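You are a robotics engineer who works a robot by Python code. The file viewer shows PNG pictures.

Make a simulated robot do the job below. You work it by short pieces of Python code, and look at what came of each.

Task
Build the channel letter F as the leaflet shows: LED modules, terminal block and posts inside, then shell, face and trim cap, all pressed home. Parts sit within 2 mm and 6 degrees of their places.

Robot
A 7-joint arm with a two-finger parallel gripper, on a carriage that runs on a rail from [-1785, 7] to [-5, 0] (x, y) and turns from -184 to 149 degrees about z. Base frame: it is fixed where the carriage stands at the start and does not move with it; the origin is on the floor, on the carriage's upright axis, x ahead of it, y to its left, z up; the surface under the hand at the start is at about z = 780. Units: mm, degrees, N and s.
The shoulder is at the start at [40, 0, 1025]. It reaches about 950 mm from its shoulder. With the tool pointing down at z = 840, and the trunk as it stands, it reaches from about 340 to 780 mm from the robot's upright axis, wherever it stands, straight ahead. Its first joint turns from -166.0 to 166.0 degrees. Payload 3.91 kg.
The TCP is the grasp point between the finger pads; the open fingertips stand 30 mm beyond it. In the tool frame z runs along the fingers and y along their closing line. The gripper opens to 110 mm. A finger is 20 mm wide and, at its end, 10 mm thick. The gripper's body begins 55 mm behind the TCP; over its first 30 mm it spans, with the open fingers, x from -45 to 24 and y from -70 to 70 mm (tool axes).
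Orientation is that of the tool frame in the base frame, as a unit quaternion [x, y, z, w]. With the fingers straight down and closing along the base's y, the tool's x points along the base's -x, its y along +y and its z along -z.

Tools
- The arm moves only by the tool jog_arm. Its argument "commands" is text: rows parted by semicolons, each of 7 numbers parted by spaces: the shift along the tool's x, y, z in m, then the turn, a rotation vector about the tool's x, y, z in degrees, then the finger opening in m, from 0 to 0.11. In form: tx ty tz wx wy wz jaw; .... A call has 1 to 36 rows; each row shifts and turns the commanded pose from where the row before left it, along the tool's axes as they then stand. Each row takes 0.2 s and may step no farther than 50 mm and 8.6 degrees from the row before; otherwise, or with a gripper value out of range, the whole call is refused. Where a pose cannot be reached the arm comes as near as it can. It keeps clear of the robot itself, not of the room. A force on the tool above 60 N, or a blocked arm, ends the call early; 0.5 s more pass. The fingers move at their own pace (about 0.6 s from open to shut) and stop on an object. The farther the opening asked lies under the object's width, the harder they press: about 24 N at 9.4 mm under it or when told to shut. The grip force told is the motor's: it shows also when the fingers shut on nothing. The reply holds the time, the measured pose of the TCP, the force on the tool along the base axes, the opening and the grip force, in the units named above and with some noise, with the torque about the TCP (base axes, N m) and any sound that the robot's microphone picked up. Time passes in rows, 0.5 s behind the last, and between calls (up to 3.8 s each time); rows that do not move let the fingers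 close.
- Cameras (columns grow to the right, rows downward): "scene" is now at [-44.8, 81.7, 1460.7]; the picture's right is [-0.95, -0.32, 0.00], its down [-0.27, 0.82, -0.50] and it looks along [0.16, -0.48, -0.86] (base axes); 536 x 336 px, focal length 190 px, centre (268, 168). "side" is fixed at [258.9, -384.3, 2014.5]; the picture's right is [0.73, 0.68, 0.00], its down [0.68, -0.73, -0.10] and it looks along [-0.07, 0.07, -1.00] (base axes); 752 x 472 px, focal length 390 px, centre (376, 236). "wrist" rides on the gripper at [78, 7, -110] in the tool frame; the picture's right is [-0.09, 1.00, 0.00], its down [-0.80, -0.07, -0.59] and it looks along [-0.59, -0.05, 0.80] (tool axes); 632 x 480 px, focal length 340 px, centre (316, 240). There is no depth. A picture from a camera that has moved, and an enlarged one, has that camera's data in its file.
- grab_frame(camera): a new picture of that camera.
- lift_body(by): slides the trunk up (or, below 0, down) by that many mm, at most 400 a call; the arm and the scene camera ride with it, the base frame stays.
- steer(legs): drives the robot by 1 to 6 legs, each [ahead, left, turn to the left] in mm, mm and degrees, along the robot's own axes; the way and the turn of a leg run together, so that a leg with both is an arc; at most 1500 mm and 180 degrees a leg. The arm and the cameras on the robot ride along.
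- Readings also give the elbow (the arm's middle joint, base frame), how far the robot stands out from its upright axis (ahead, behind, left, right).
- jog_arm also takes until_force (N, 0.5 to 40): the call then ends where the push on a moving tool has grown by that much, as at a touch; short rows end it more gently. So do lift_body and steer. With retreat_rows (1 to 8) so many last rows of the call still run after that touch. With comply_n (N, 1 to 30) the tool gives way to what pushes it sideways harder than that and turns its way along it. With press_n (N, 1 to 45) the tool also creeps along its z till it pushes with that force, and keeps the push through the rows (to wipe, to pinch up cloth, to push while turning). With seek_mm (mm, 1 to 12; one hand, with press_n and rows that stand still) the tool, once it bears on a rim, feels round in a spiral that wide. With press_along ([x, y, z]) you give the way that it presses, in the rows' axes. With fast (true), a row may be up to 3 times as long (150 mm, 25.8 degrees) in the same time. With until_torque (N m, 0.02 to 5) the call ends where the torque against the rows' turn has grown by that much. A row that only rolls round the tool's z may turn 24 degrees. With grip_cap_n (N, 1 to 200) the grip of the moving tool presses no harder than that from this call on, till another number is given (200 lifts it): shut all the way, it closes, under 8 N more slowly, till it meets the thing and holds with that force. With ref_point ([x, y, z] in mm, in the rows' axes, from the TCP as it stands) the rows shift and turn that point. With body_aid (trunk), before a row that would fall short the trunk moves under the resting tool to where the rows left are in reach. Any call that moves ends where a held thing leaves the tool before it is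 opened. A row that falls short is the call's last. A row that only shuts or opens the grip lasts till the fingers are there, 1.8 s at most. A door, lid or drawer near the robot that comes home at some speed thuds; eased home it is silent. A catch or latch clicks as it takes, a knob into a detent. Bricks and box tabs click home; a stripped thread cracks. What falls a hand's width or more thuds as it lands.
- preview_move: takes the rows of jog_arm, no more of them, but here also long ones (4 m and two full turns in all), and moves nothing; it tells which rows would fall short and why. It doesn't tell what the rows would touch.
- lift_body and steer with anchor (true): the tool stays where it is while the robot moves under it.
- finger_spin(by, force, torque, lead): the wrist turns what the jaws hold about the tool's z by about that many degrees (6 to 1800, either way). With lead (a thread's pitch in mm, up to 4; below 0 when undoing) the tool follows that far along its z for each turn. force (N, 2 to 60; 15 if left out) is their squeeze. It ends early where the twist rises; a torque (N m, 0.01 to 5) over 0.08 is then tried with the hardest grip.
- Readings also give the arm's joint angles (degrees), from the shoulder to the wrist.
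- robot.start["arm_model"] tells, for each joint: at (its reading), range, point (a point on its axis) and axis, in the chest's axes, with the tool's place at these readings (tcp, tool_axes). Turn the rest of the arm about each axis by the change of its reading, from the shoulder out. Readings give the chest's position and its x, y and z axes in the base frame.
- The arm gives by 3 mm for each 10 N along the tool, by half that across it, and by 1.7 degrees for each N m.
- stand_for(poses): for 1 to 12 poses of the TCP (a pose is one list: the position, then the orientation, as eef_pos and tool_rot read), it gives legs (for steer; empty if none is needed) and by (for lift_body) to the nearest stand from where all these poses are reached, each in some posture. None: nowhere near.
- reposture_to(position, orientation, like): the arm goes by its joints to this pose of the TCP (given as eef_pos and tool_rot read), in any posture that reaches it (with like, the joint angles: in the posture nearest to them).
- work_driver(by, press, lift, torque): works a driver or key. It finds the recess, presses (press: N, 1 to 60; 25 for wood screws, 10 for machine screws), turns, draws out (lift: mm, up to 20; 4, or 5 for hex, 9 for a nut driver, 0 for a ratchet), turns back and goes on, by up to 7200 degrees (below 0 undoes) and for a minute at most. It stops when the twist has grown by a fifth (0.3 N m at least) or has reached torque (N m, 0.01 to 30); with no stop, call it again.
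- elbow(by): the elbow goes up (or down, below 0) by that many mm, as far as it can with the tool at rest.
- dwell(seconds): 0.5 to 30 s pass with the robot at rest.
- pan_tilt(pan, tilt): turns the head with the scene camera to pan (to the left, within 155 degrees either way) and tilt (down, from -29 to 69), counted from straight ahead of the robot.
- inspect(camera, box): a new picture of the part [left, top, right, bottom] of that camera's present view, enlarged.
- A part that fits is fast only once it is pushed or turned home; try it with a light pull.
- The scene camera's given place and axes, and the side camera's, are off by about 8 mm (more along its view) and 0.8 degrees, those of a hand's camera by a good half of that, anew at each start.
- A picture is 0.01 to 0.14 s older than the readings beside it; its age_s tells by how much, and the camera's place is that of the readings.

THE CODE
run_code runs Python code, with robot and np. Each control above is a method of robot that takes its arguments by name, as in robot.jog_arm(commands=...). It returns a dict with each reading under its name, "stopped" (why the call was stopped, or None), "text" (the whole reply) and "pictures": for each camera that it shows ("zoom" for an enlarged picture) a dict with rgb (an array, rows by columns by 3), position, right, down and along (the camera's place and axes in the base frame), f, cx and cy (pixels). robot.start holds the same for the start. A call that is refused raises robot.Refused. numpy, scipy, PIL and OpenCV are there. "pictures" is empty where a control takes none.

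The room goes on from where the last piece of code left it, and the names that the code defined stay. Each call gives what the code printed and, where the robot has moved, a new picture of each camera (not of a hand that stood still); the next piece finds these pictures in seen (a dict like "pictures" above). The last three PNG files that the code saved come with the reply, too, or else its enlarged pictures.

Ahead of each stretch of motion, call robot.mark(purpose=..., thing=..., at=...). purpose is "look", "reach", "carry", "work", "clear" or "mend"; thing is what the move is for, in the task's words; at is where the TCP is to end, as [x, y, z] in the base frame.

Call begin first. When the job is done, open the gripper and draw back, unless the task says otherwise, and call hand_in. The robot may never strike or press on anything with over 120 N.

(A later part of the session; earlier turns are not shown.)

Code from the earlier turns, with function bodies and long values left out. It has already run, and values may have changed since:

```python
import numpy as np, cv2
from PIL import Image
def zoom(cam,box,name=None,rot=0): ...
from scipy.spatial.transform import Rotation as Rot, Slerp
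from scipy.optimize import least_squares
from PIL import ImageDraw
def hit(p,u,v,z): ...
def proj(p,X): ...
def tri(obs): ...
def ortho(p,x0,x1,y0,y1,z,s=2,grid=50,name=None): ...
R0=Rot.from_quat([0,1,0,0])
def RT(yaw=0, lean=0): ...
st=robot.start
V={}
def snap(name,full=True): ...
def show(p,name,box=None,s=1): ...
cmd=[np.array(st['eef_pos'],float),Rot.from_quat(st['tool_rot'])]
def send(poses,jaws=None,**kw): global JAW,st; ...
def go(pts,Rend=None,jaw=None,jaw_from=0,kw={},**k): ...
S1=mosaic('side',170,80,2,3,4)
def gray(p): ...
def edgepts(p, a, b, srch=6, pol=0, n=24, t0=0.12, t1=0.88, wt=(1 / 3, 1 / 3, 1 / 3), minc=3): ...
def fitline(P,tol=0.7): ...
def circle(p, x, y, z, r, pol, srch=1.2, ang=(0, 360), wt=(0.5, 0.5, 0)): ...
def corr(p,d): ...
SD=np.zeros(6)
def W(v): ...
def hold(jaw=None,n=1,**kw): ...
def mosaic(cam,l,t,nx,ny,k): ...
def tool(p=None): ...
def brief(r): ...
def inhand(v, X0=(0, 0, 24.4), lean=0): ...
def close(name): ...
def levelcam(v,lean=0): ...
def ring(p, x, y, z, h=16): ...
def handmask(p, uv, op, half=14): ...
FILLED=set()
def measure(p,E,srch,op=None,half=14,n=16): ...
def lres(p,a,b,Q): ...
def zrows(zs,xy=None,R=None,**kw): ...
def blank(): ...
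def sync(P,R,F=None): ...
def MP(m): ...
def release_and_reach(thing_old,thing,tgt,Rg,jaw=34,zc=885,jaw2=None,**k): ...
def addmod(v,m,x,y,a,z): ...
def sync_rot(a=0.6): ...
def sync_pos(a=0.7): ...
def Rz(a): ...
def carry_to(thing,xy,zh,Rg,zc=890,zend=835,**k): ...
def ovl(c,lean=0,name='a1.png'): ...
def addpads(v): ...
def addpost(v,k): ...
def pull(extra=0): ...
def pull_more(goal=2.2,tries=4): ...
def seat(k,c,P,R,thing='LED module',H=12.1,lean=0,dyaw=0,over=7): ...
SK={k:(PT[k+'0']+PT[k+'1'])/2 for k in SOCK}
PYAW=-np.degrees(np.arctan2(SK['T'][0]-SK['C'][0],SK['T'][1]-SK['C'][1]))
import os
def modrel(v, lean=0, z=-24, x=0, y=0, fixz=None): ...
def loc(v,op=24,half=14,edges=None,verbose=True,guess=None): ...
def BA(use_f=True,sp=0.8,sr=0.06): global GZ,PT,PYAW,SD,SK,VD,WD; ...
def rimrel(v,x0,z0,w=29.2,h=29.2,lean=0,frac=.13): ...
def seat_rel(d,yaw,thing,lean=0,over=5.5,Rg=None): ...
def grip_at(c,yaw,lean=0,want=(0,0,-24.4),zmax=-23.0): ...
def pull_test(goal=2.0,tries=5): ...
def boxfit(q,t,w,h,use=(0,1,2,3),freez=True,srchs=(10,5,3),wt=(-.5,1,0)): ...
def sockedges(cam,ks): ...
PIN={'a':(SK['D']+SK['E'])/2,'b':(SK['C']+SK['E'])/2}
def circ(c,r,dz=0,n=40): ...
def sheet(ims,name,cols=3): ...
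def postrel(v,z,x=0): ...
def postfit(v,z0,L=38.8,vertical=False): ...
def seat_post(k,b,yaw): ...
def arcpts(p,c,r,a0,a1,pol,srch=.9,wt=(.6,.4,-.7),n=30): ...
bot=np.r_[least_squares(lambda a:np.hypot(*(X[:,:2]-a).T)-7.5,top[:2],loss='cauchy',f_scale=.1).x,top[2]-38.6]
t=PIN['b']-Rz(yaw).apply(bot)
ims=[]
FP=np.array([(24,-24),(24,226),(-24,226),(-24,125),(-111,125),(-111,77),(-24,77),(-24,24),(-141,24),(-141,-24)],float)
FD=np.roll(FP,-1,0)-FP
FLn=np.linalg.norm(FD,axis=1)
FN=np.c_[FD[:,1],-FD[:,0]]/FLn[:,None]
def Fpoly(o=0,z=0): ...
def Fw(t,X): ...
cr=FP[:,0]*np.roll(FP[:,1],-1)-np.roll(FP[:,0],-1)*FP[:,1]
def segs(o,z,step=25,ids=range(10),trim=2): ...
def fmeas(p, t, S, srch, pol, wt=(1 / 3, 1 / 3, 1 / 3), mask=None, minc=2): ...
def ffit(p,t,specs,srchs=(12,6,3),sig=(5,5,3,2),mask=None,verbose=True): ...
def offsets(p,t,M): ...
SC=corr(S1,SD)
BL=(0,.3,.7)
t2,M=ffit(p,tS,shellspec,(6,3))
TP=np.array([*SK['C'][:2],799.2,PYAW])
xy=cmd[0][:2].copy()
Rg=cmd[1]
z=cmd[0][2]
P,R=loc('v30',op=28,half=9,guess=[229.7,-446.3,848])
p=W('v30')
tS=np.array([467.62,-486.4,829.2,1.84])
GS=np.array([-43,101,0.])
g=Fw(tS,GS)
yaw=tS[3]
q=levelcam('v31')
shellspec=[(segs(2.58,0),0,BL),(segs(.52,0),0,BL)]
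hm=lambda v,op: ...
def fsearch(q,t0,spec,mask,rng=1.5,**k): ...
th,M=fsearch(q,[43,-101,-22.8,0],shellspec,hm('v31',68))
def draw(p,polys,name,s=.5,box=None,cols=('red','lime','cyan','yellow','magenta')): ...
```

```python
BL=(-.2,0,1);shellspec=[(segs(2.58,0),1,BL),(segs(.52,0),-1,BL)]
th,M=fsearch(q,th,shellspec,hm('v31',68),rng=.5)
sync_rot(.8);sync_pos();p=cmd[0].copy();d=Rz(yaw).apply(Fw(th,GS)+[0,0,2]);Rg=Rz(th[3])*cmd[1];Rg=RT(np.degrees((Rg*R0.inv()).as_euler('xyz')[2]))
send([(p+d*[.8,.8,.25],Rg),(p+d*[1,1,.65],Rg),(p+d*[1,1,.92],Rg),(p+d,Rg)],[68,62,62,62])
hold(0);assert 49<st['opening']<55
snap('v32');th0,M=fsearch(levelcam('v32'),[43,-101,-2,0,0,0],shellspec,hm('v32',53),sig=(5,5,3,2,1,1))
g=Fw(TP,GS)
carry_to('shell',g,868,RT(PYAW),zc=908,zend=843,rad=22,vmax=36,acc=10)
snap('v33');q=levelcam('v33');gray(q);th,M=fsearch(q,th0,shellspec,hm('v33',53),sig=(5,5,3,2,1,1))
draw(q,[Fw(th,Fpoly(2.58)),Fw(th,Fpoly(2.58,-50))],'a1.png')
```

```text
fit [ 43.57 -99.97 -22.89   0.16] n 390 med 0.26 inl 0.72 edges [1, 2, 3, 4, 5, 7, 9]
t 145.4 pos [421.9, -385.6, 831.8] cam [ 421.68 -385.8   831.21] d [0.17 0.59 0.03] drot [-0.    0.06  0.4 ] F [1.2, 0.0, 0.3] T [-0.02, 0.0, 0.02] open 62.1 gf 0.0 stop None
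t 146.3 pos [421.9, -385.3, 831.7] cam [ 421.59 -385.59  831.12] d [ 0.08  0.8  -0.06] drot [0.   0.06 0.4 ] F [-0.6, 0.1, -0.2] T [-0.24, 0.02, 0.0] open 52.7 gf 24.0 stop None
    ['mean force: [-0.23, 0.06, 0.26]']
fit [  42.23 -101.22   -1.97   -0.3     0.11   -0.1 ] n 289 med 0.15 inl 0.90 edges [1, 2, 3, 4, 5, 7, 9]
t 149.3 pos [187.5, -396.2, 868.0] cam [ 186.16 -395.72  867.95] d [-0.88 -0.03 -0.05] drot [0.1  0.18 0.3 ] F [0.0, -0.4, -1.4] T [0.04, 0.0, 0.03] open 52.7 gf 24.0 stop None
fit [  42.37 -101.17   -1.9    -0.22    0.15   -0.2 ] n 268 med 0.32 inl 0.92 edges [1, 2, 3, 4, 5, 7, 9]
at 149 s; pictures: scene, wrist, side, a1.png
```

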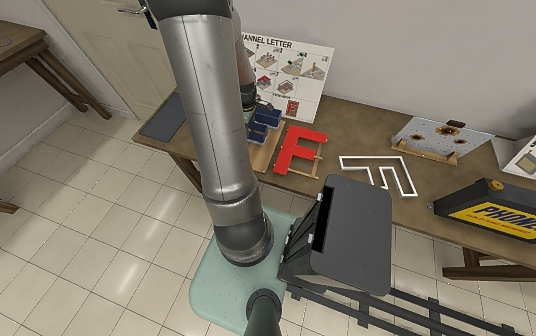

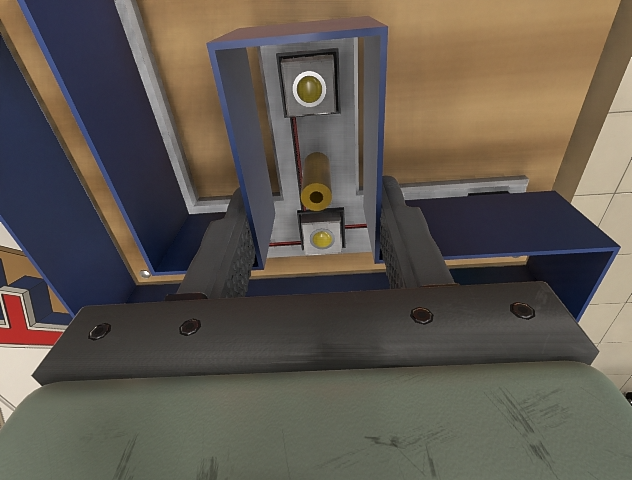

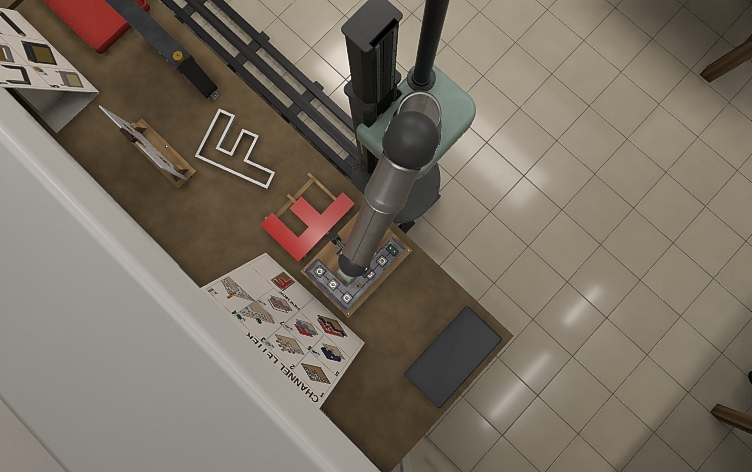

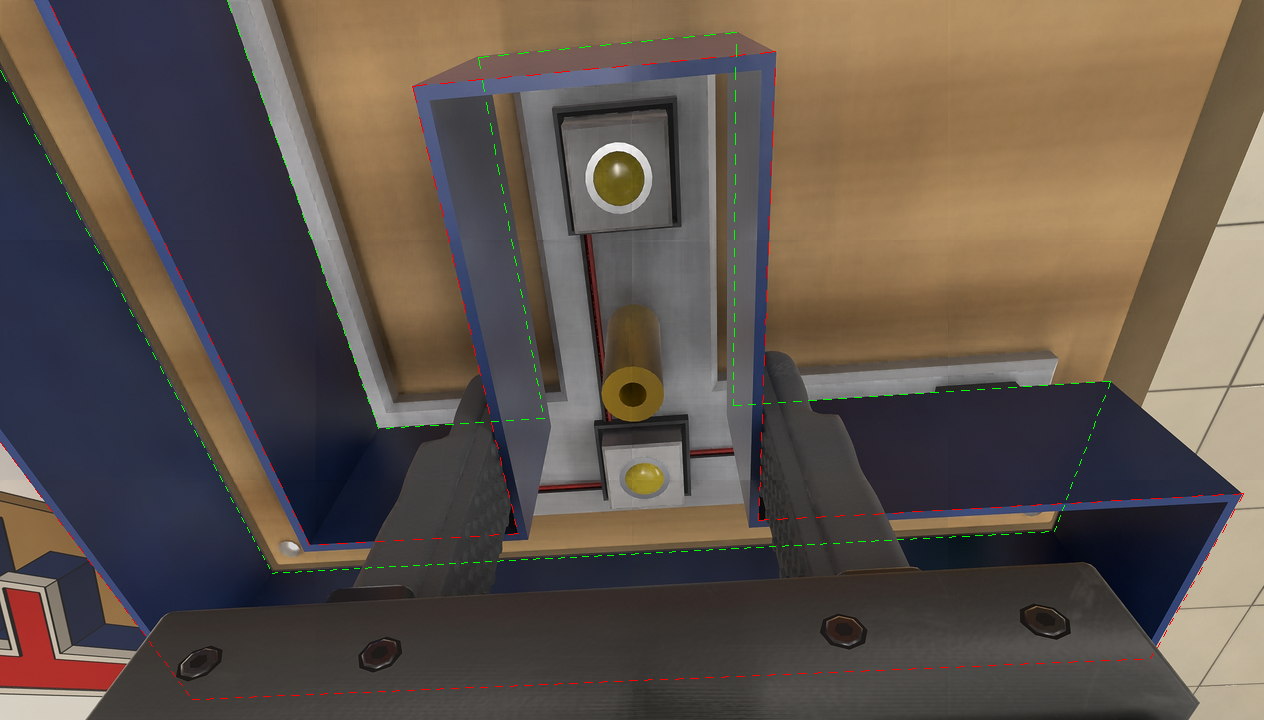

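```python
def pedges(cam,ks='DE',ids=(2,3,5,6,7,0)):
    E=sockedges(cam,ks)
    for i in ids:
        n=Rz(PYAW).apply(np.r_[FN[i],0]);vis=(cam-Fw(TP,np.r_[FP[i],0]))@n>0
        if not vis:
            for a,b,_ in segs(0,-2.4,40,[i]): A,B=Fw(TP,np.array([a,b]));E.append((A,B,(A+B)/2-n,1,'p'))
    return E
P,R=loc('v33',op=53,half=0,edges=pedges,guess=cmd[0])
p=W('v33');print(circle(p,*PIN['a'][:2],837.8,3.3,1))
M=fmeas(p,TP,segs(0,-8,25,(2,6,7)),8,1,wt=(-1,0,1),mask=hm('v33',53));offsets(p,TP,M)
def part_pose(P,R,th,lean=0):
    Rl=R*RT(0,lean).inv();Rp=Rl*Rot.from_euler('xyz',[th[4],th[5],th[3]],degrees=True);e=Rp.as_euler('xyz',degrees=True)
    return np.r_[P+Rl.apply(th[:3]),e[2],e[0],e[1]]
def tool_for(th,tgt,lean=0):
    Rl=Rz(tgt[3])*Rot.from_euler('xyz',[th[4],th[5],th[3]],degrees=True).inv();return np.array(tgt[:3])-Rl.apply(th[:3]),Rl*RT(0,lean)
TSH=np.array([TP[0],TP[1],841.2,PYAW])
pp=part_pose(P,R,th);print('shell',pp,'corner offsets',(Fw(pp,Fpoly(0,-50))-Fw(TP,Fpoly(0)))[[0,1,4,9]])
tp,Rp=tool_for(th,TSH);print(tp,(Rp*R.inv()).as_rotvec(degrees=True),tp-P)
blank()
```

```text
loc [ 186.85 -395.94  868.81] minus cmd [-0.19 -0.25  0.81] drot [0.1  0.16 0.32] edges DEpppppp pads 0 med res 0.08 inl 1.00 d [-0.19  1.03 -0.28 -0.02  0.01 -0.02]
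(array([ 186.08, -395.7 ,  837.8 ]), np.float64(3.312180848253099), np.int64(60))
{(0.0, -8.0, 2): -0.03, (0.0, -8.0, 6): 0.03, (0.0, -8.0, 7): 0.08}
shell [ 229.22 -497.1   866.62   -0.22    0.25   -0.04] corner offsets [[-0.19  0.07 17.34]
 [-0.6   0.07 18.41]
 [-0.43 -0.15 17.88]
 [-0.19 -0.2  17.22]]
[ 187.28 -395.69  842.98] [-0.24  0.04 -0.09] [  0.43   0.26 -25.83]
at 149 s; pictures: a1.png
```

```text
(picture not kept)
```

```python
sync(P,R);z=tp[2];robot.mark(purpose='work',thing='shell',at=[float(a) for a in tp])
zrows([z+21,z+16,z+11,z+7.5,z+4.5,z+1.5,z-1.5,z-4.5,z-6.5,z-6.5,z-6.5],tp[:2],Rp,until_force=30)
snap('v34');q=levelcam('v34');gray(q);th,M=fsearch(q,th,shellspec,hm('v34',53),sig=(5,5,3,2,1,1),rng=.7)
P,R=loc('v34',op=53,half=0,edges=lambda c:sockedges(c,'DE'),guess=tp)
pp=part_pose(P,R,th);print('shell',pp,'corner offsets',(Fw(pp,Fpoly(0,0))-Fw(TSH,Fpoly(0)))[[0,1,4,9]])
print(circle(W('v34'),*PIN['a'][:2],837.8,3.3,1))
draw(W('v34'),[Fw(TSH,Fpoly(2.58)),Fw(TSH,Fpoly(2.58,-50))],'a1.png')
```

```text
t 151.7 pos [186.9, -395.0, 843.5] cam [ 186.78 -395.63  842.25] d [-0.5   0.06  5.77] drot [ 0.08 -0.09  0.09] F [-0.6, 2.6, 19.7] T [0.18, 0.21, 0.17] open 52.7 gf 24.2 stop None
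    ['mean force: [-0.89, 2.23, 19.73]', 'heard: snap']
fit [  42.32 -101.18   -1.96   -0.24    0.12   -0.05] n 263 med 0.34 inl 0.84 edges [1, 2, 3, 4, 5, 7, 9]
loc [ 187.28 -395.64  843.06] minus cmd [0.   0.05 6.58] drot [ 0.08 -0.09  0.08] edges DE pads 0 med res 0.10 inl 0.95 d [ 0.03  0.88 -0.36 -0.   -0.    0.01]
shell [ 229.58 -496.82  841.13   -0.25    0.05    0.07] corner offsets [[ 0.12  0.13 -0.12]
 [-0.15  0.13  0.1 ]
 [-0.04 -0.02  0.17]
 [ 0.12 -0.05  0.07]]
(array([ 186.03, -395.6 ,  837.8 ]), np.float64(3.309208761977089), np.int64(60))
at 152 s; pictures: scene, wrist, side, a1.png
```

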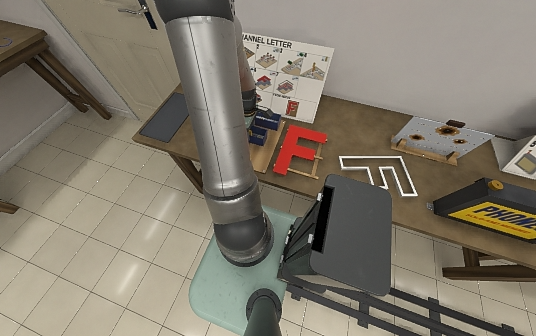

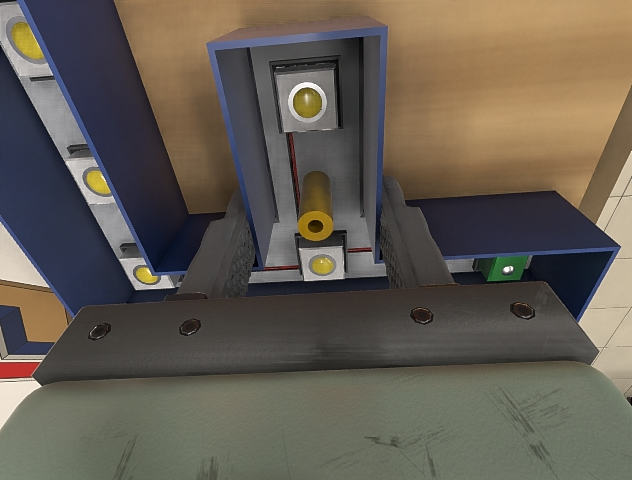

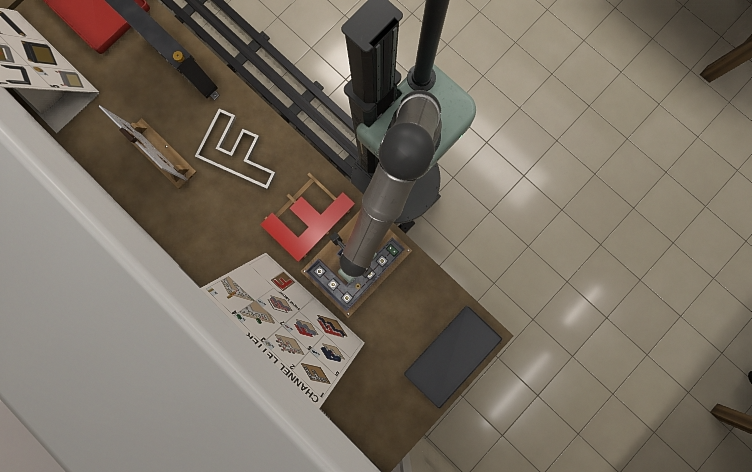

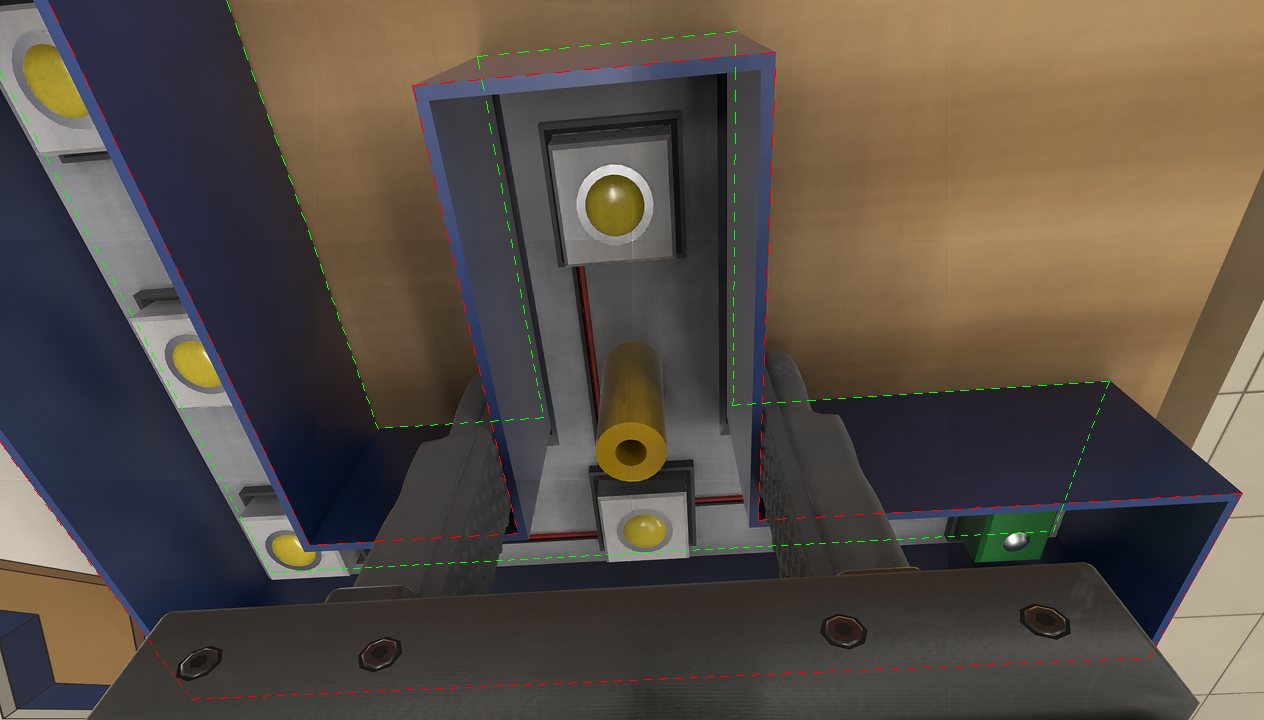

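```python
def pull_test(goal=2.0,tries=5,wgt=0):
    for i in range(tries):
        F=st['mean force'][2]+wgt
        if F<-1.1 or 'pop' in st['text']: break
        up=0.26*F if F>7 else min(2.0,0.28*(F+goal))
        z=cmd[0][2]+up;zrows([z,z,z])
    ok=st['mean force'][2]+wgt<-1.0 and 'pop' not in st['text'];print('holds',ok);return ok
ok=pull_test(wgt=1.4,tries=4)
ortho(SC,-150,80,-540,-250,800,s=3,grid=20,name='a1.png')
show(V['v29'],'a2.png',box=(0,0,10,10))
show(V['v19'],'a2.png',box=(0,450,700,1100))
show(V['v25'],'a3.png',box=(0,0,500,1000),s=.9)
```

```text
t 152.4 pos [187.0, -395.0, 843.5] cam [ 186.77 -395.57  842.25] d [-0.51  0.12  0.27] drot [ 0.09 -0.08  0.05] F [0.0, 0.5, 5.2] T [0.27, -0.09, 0.26] open 52.7 gf 24.4 stop None
    ['mean force: [0.06, 0.94, 4.97]']
t 153.1 pos [187.0, -395.0, 843.5] cam [ 186.76 -395.61  842.24] d [-0.53  0.07 -1.74] drot [ 0.09 -0.08  0.01] F [0.2, 0.2, -0.7] T [0.03, 0.24, 0.11] open 52.7 gf 23.8 stop None
    ['mean force: [0.6, -0.33, -0.22]']
t 153.8 pos [187.0, -395.0, 843.5] cam [ 186.85 -395.55  842.23] d [-0.43  0.13 -2.64] drot [ 0.16 -0.08 -0.03] F [1.0, -0.9, -1.8] T [0.61, 0.06, 0.22] open 52.7 gf 23.8 stop None
    ['mean force: [-0.06, -0.24, -3.2]']
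holds True
at 154 s; pictures: scene, wrist, side, a1.png, a2.png, a3.png
```

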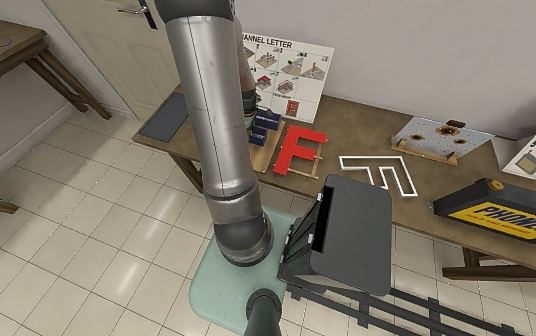

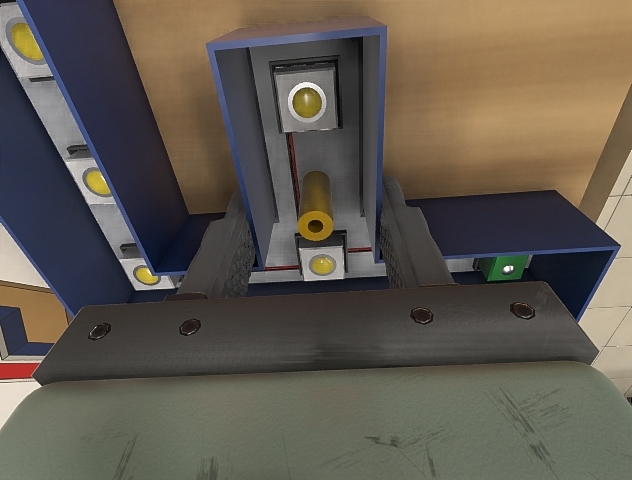

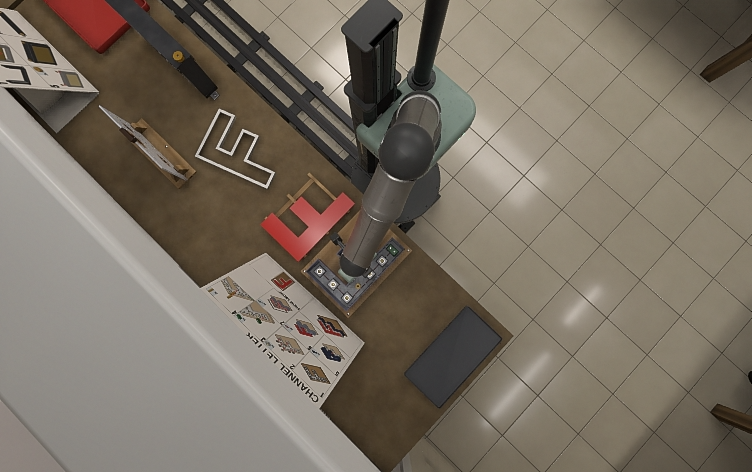

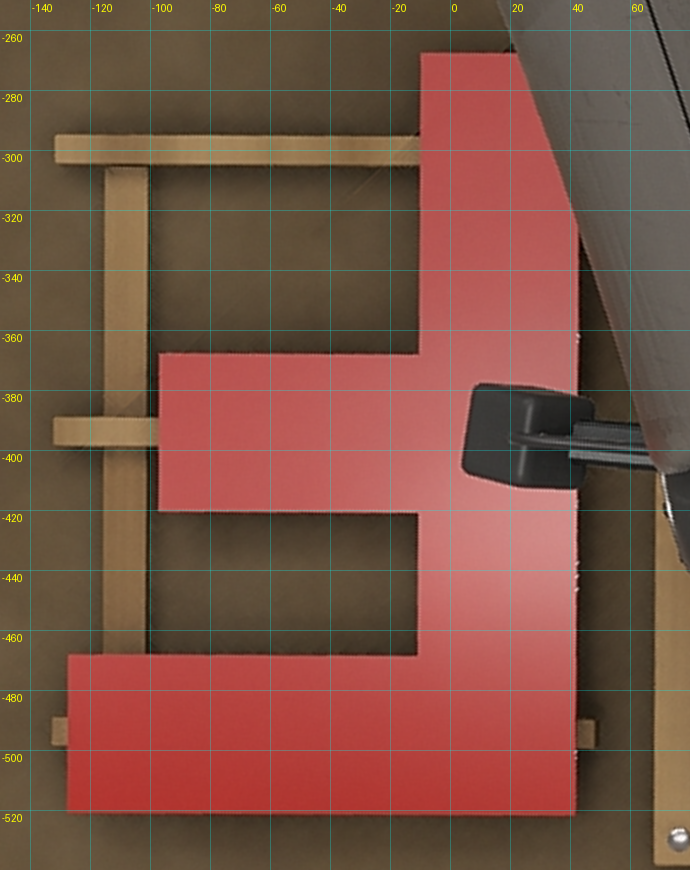

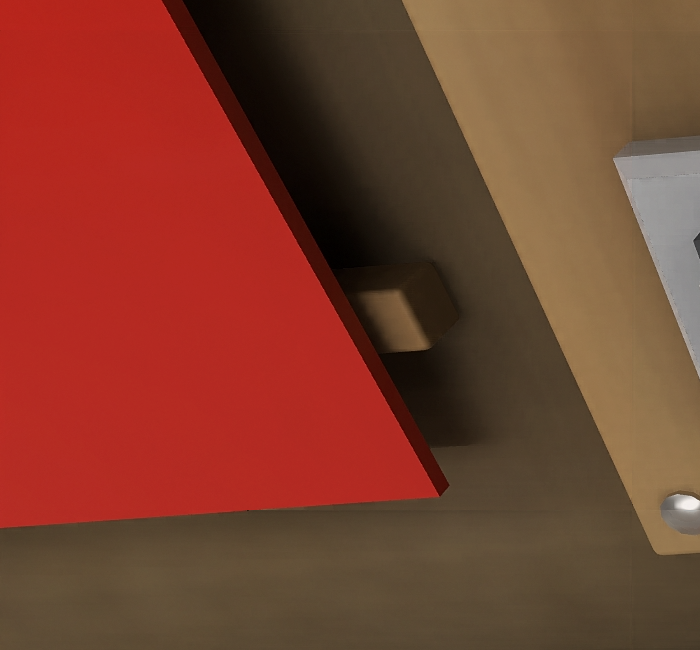

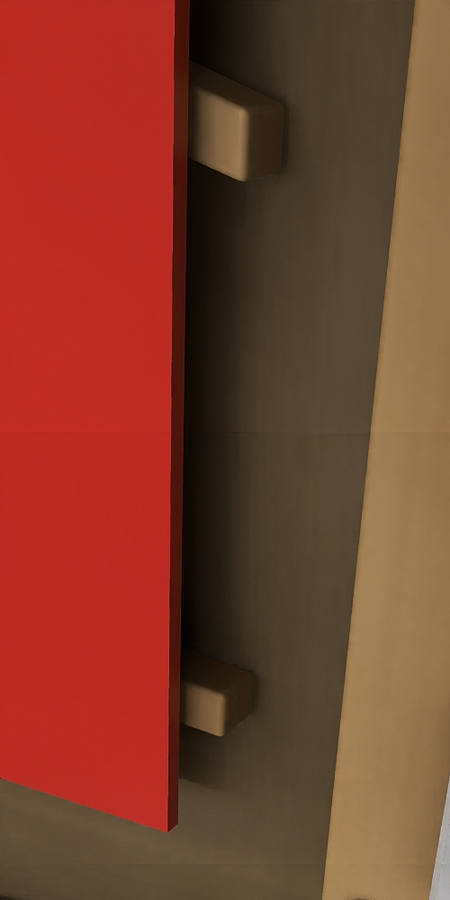

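```python
for v,g_,op in(('v19',[169.8,-494.9,848.3],24),):
    FILLED_now=set(FILLED)
print(tri([(W('v19'),440,946),(W('v25'),168/.9,832/.9),(SC,*proj(SC,[41.7,-521.7,800]))]))
print(tri([(W('v19'),449,936),(W('v25'),178/.9,823/.9),(SC,*proj(SC,[41.7+.5,-521.7+.3,800]))]))
RD=(1,-1,0)
tF,M=ffit(SC,[15,-495.5,797,-.2],[(segs(2.6,0),1,RD)],(4,3,2),sig=(5,5,.01,2));offsets(SC,tF,M)
ortho(SC,-520,-180,-530,-290,792,s=3,grid=20,name='a1.png')
z4=zoom('scene',[335,148,425,204],'a2.png')
z5=zoom('side',[262,285,322,345]);Image.fromarray(z5['rgb']).rotate(-140,expand=True,resample=Image.BICUBIC).save('a3.png')
```

```text
(array([  40.74, -522.25,  794.96]), [np.float64(0.024843393294720278), np.float64(0.0663642082634732), np.float64(0.0844808010490665)])
(array([  40.69, -522.31,  792.04]), [np.float64(0.12525051105569654), np.float64(0.12916094933368416), np.float64(0.10793530686111592)])
fit [  15.02 -495.63  797.     -0.28] n 356 med 0.11 inl 1.00 edges [0, 1, 2, 3, 4, 5, 6, 7, 8, 9]
{(2.6, 0.0, 0): -0.02, (2.6, 0.0, 1): -0.35, (2.6, 0.0, 2): 0.04, (2.6, 0.0, 3): -0.19, (2.6, 0.0, 4): -0.08, (2.6, 0.0, 5): 0.09, (2.6, 0.0, 6): 0.09, (2.6, 0.0, 7): 0.04, (2.6, 0.0, 8): -0.16, (2.6, 0.0, 9): -0.12}
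at 154 s; pictures: a1.png, a2.png, a3.png
```

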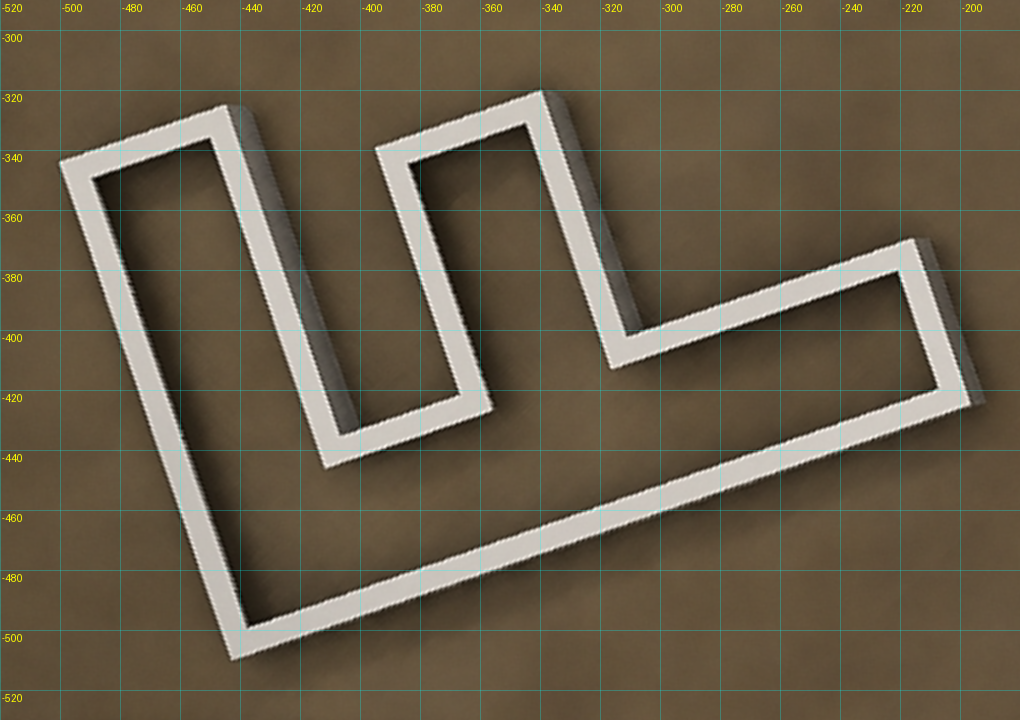

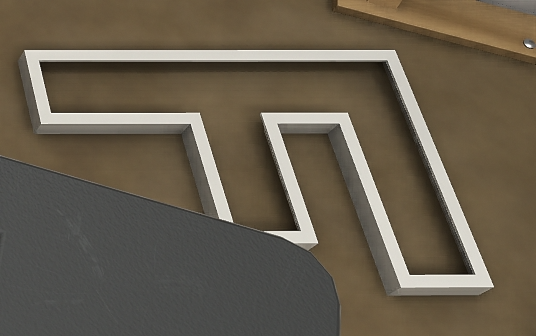

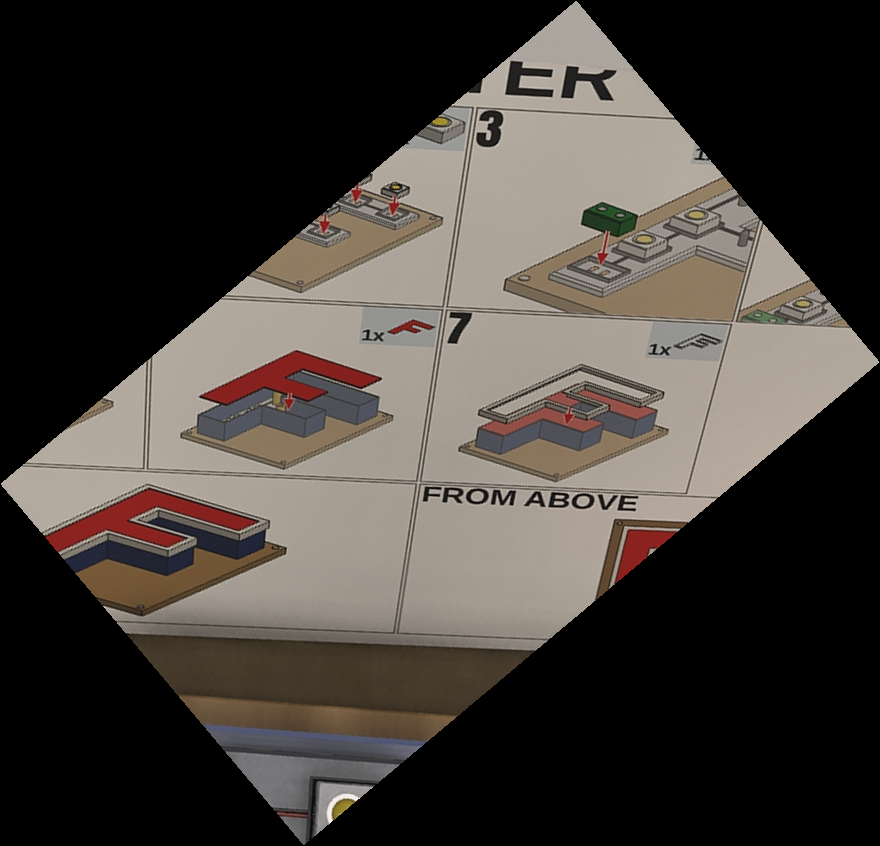

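```python
tF=np.array([14.4,-495.6,795.0,-0.28]);GF=np.array([-41.5,101,0.]);g=Fw(tF,GF);yaw=tF[3]
robot.mark(purpose='clear',thing='shell',at=[110,-395.2,868])
hold(70)
sync_rot(.8);sync_pos(.6)
robot.mark(purpose='reach',thing='face',at=[float(g[0]),float(g[1]),822.3])
go([[130,-395.3,872],[g[0],g[1],862],[g[0],g[1],834]],RT(yaw),rad=40,acc=12,vmax=40)
snap('v35');q=levelcam('v35');gray(q)
facespec=[(segs(2.6,0),1,RD)]
th,M=fsearch(q,[41.5,-101,-39,0],facespec,hm('v35',70));offsets(q,th,M)
draw(q,[Fw(th,Fpoly(2.6))],'a1.png')
S2=mosaic('side',290,195,1,1,6)
```

```text
t 154.4 pos [187.7, -395.1, 844.9] cam [ 185.61 -395.95  844.27] d [-1.67 -0.27 -0.59] drot [ 0.2  -0.11 -0.1 ] F [0.8, 0.5, -0.4] T [0.0, -0.03, 0.01] open 70.0 gf 0.0 stop None
    ['mean force: [0.52, -0.07, -1.02]']
t 156.7 pos [-26.9, -394.1, 832.8] cam [ -26.42 -394.55  832.72] d [ 0.19 -0.15 -1.28] drot [0.05 0.06 0.17] F [1.4, 0.0, -0.9] T [-0.03, 0.04, 0.01] open 70.0 gf 0.0 stop None
fit [  40.86 -101.58  -37.83   -0.22] n 257 med 0.53 inl 0.65 edges [0, 1, 2, 3, 4, 5, 7, 9]
{(2.6, 0.0, 0): 0.01, (2.6, 0.0, 1): 0.01, (2.6, 0.0, 2): -0.18, (2.6, 0.0, 3): -0.19, (2.6, 0.0, 4): 0.04, (2.6, 0.0, 5): -0.08, (2.6, 0.0, 7): -0.24, (2.6, 0.0, 9): -0.03}
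at 157 s; pictures: scene, wrist, side, a1.png
```

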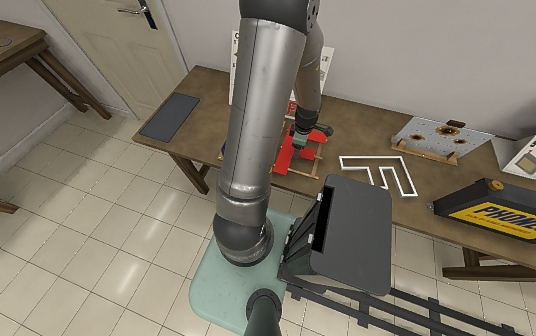

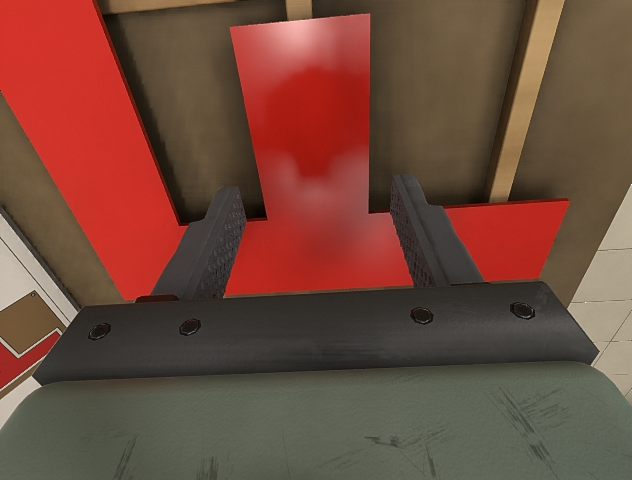

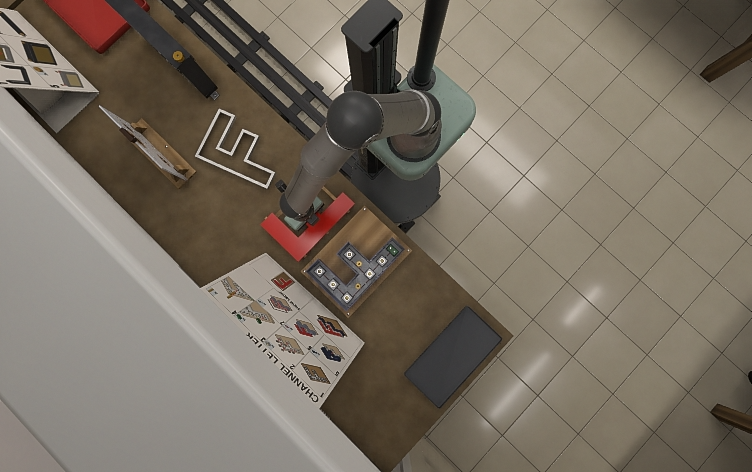

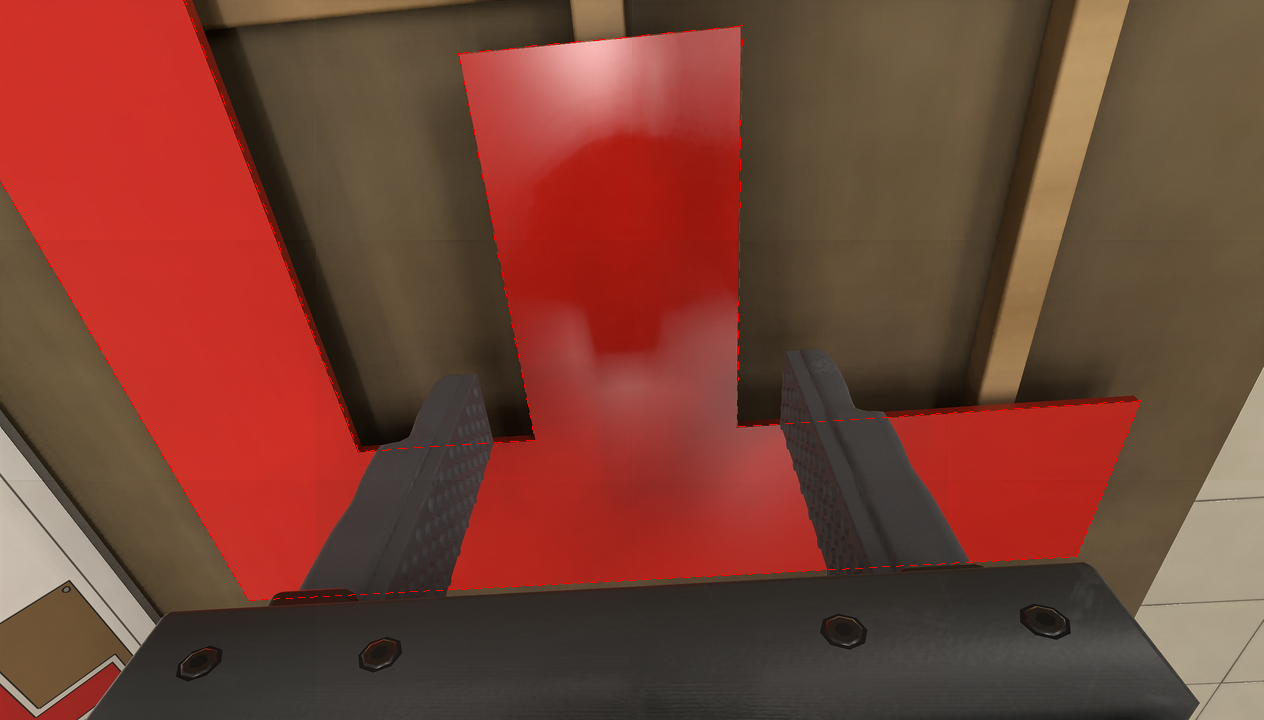

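```python
facespec=[(segs(2.5,0),1,(1,-.5,0))]
th,M=fsearch(q,th,facespec,hm('v35',70),rng=.3);offsets(q,th,M)
sync_rot(1);sync_pos();p=cmd[0].copy();d=Rz(yaw).apply(Fw(th,GF)+[0,0,27.4]);Rg=Rz(th[3])*cmd[1];Rg=RT(np.degrees((Rg*R0.inv()).as_euler('xyz')[2]))
send([(p+d*[1,1,.45],Rg),(p+d*[1,1,.85],Rg),(p+d,Rg)],60)
snap('v36');q=levelcam('v36');gray(q);th0,M=fsearch(q,[41.5,-101,-27.4,0],facespec,hm('v36',60));print(Fw(th0,GF))
ortho(corr(S2,SD),70,270,-540,-255,811,s=3,grid=0,name='a1.png');
```

```text
fit [  40.95 -101.59  -37.72   -0.17] n 253 med 0.50 inl 0.97 edges [0, 1, 2, 3, 4, 5, 7, 9]
{(2.5, 0.0, 0): 0.0, (2.5, 0.0, 1): 0.04, (2.5, 0.0, 2): -0.08, (2.5, 0.0, 3): -0.07, (2.5, 0.0, 4): 0.06, (2.5, 0.0, 5): -0.07, (2.5, 0.0, 7): -0.09, (2.5, 0.0, 9): -0.06}
t 157.7 pos [-26.8, -393.8, 823.9] cam [ -25.56 -394.31  821.98] d [ 1.33  0.5  -0.83] drot [-0.1   0.1  -0.26] F [-0.7, -0.5, -0.6] T [-0.01, 0.03, -0.03] open 59.8 gf 0.1 stop None
fit [  41.6  -101.28  -27.7     0.33] n 203 med 0.61 inl 0.76 edges [1, 2, 3, 4, 5, 7, 9]
[ -0.49  -0.53 -27.7 ]
at 158 s; pictures: scene, wrist, side, a1.png
```

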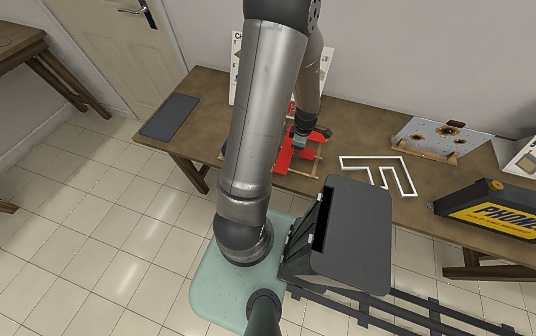

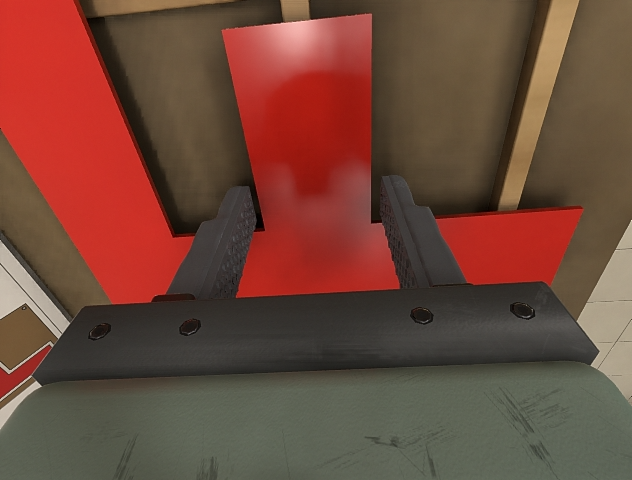

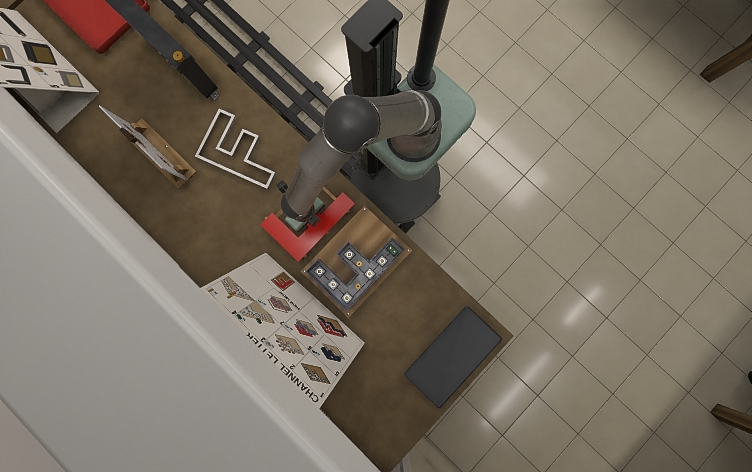

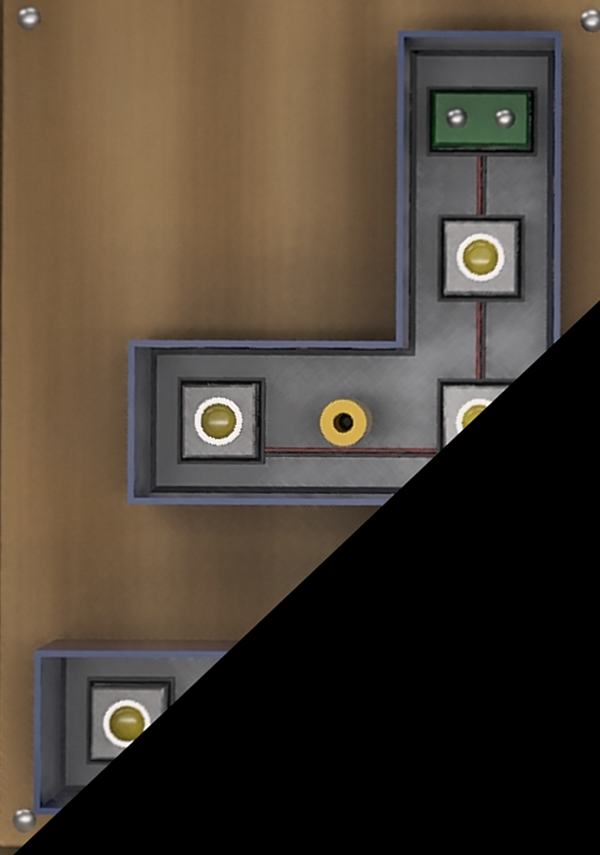

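```python
S2=mosaic('side',295,200,1,2,6)
ortho(corr(S2,SD),70,270,-540,-255,811,s=2.5,grid=0,name='a2.png')
hold(0);assert 49<st['opening']<55
g=Fw(TP,GF)
robot.mark(purpose='carry',thing='face',at=[float(g[0]),float(g[1]),872])
z=cmd[0][2];zrows([z+3,z+9,z+14])
snap('v37');q=levelcam('v37');gray(q);th,M=fsearch(q,[41.5,-101,-27.7,0,0,0],facespec,hm('v37',53),sig=(5,5,3,2,1,1));print(Fw(th,GF))
draw(q,[Fw(th,Fpoly(2.5))],'a1.png',cols=('lime',),s=.4)
```

```text
t 158.7 pos [-26.8, -393.9, 823.9] cam [ -25.57 -394.39  821.98] d [ 1.32  0.42 -0.83] drot [-0.14  0.1  -0.26] F [0.0, 0.1, -0.2] T [0.02, -0.05, -0.03] open 52.2 gf 23.8 stop None
    ['mean force: [0.0, 0.1, 0.05]']
t 159.7 pos [-26.4, -393.9, 837.3] cam [ -26.75 -396.23  836.61] d [ 0.14 -1.42 -0.2 ] drot [ 0.04  0.14 -0.4 ] F [0.6, 0.3, -0.2] T [0.03, 0.02, 0.03] open 52.2 gf 24.4 stop None
Traceback (most recent call last):
  File "code80", line 8, in <module>
    snap('v37');q=levelcam('v37');gray(q);th,M=fsearch(q,[41.5,-101,-27.7,0,0,0],facespec,hm('v37',53),sig=(5,5,3,2,1,1));print(Fw(th,GF))
                                               ~~~~~~~^^^^^^^^^^^^^^^^^^^^^^^^^^^^^^^^^^^^^^^^^^^^^^^^^^^^^^^^^^^^^^^^^^^
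  File "code72", line 18, in fsearch
    t=np.array(t0,float);t[:2]+=[dx,dy];t,M=ffit(q,t,spec,(8,5,3),mask=mask,verbose=False,**k)
                                            ~~~~^^^^^^^^^^^^^^^^^^^^^^^^^^^^^^^^^^^^^^^^^^^^^^
  File "code71", line 33, in ffit
    AB=np.array([[a,b] for a,b,Q,i in M for _ in Q]);QQ=np.concatenate([Q for a,b,Q,i in M])
                                                        ~~~~~~~~~~~~~~^^^^^^^^^^^^^^^^^^^^^^
ValueError: need at least one array to concatenate
at 160 s; pictures: scene, wrist, side, a2.png
```

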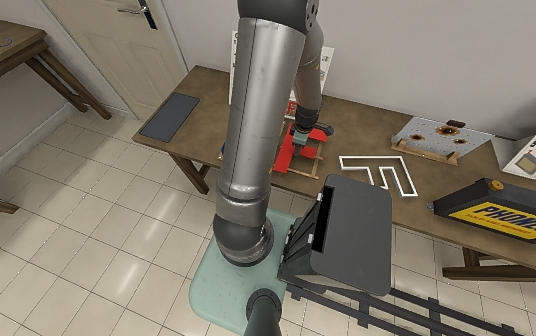

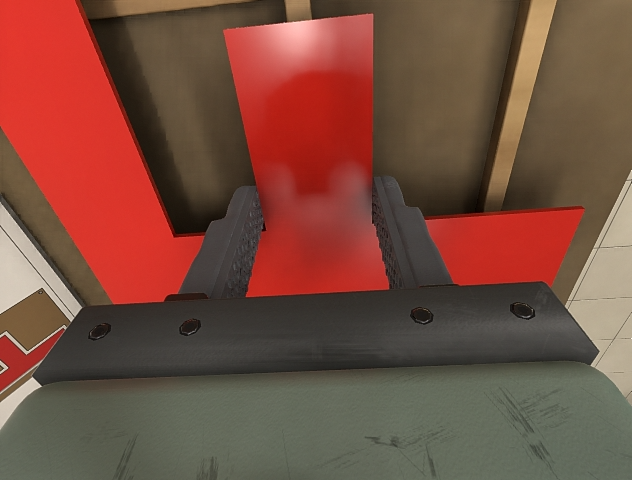

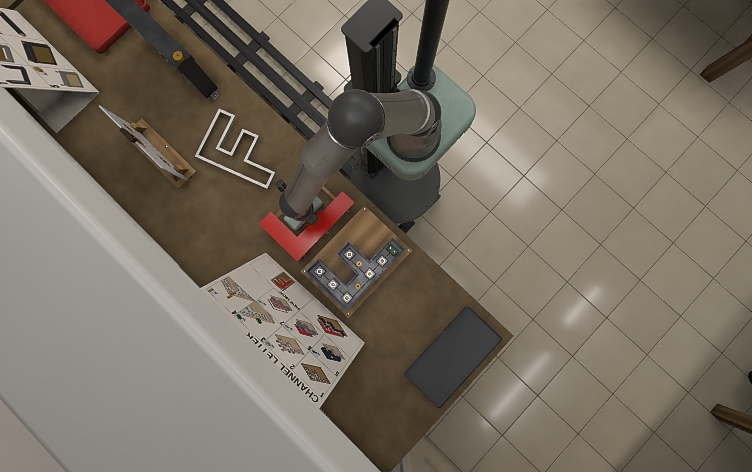

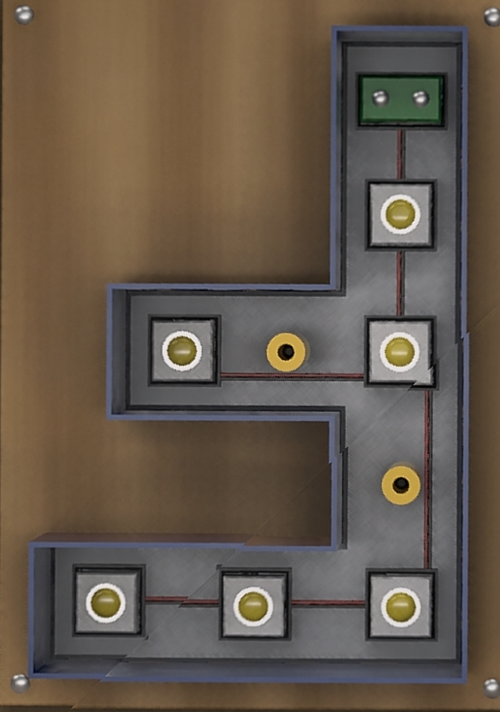

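```python
def fsearch(q,t0,spec,mask,rng=1.0,**k):
    best=None
    for dx in(0,-rng,rng):
        for dy in(0,-rng,rng):
            t=np.array(t0,float);t[:2]+=[dx,dy]
            try: t,M=ffit(q,t,spec,(8,5,3),mask=mask,verbose=False,**k)
            except Exception: continue
            sc=sum((np.abs(lres(q,*Fw(t,np.array([a,b])),Q))<1).sum() for a,b,Q,i in M)
            if best is None or sc>best[0]: best=(sc,t)
    return ffit(q,best[1],spec,(3,),mask=mask,**k)
facespec=[(segs(2.47,0),1,(1,-.5,0))]
th,M=fsearch(q,[41.2,-101,-27.7,0,0,0],facespec,hm('v37',53),sig=(5,5,3,2,1,1),rng=.6);print(Fw(th,GF))
assert max(abs(th[4]),abs(th[5]))<1 and Fw(th,GF)[2]>-28.5
carry_to('face',g,885,RT(PYAW),zc=896,zend=872,rad=24,vmax=32,acc=9)
snap('v38');q=levelcam('v38');gray(q);th,M=fsearch(q,th,facespec,hm('v38',53),sig=(5,5,3,2,1,1),rng=.5);print(Fw(th,GF))
draw(W('v38'),[Fw(TSH,Fpoly(2.55)),Fw(TSH,Fpoly(2.55,-50))],'a1.png',cols=('yellow','lime'))
```

```text
fit [  41.37 -100.91  -27.88    0.27    0.15    0.01] n 187 med 0.16 inl 0.94 edges [1, 2, 3, 4, 5, 7, 9]
[ -0.61  -0.11 -27.61]
t 162.6 pos [189.1, -395.9, 885.6] cam [ 189.87 -395.56  885.08] d [1.33 0.14 0.08] drot [-0.33 -0.03 -0.37] F [-0.2, -0.2, -2.3] T [0.03, 0.03, -0.01] open 52.2 gf 23.8 stop None
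fit [  41.3  -100.96  -27.96    0.24    0.14    0.07] n 182 med 0.26 inl 0.90 edges [1, 2, 3, 4, 5, 7, 9]
[ -0.62  -0.14 -27.66]
at 163 s; pictures: scene, wrist, side, a1.png
```

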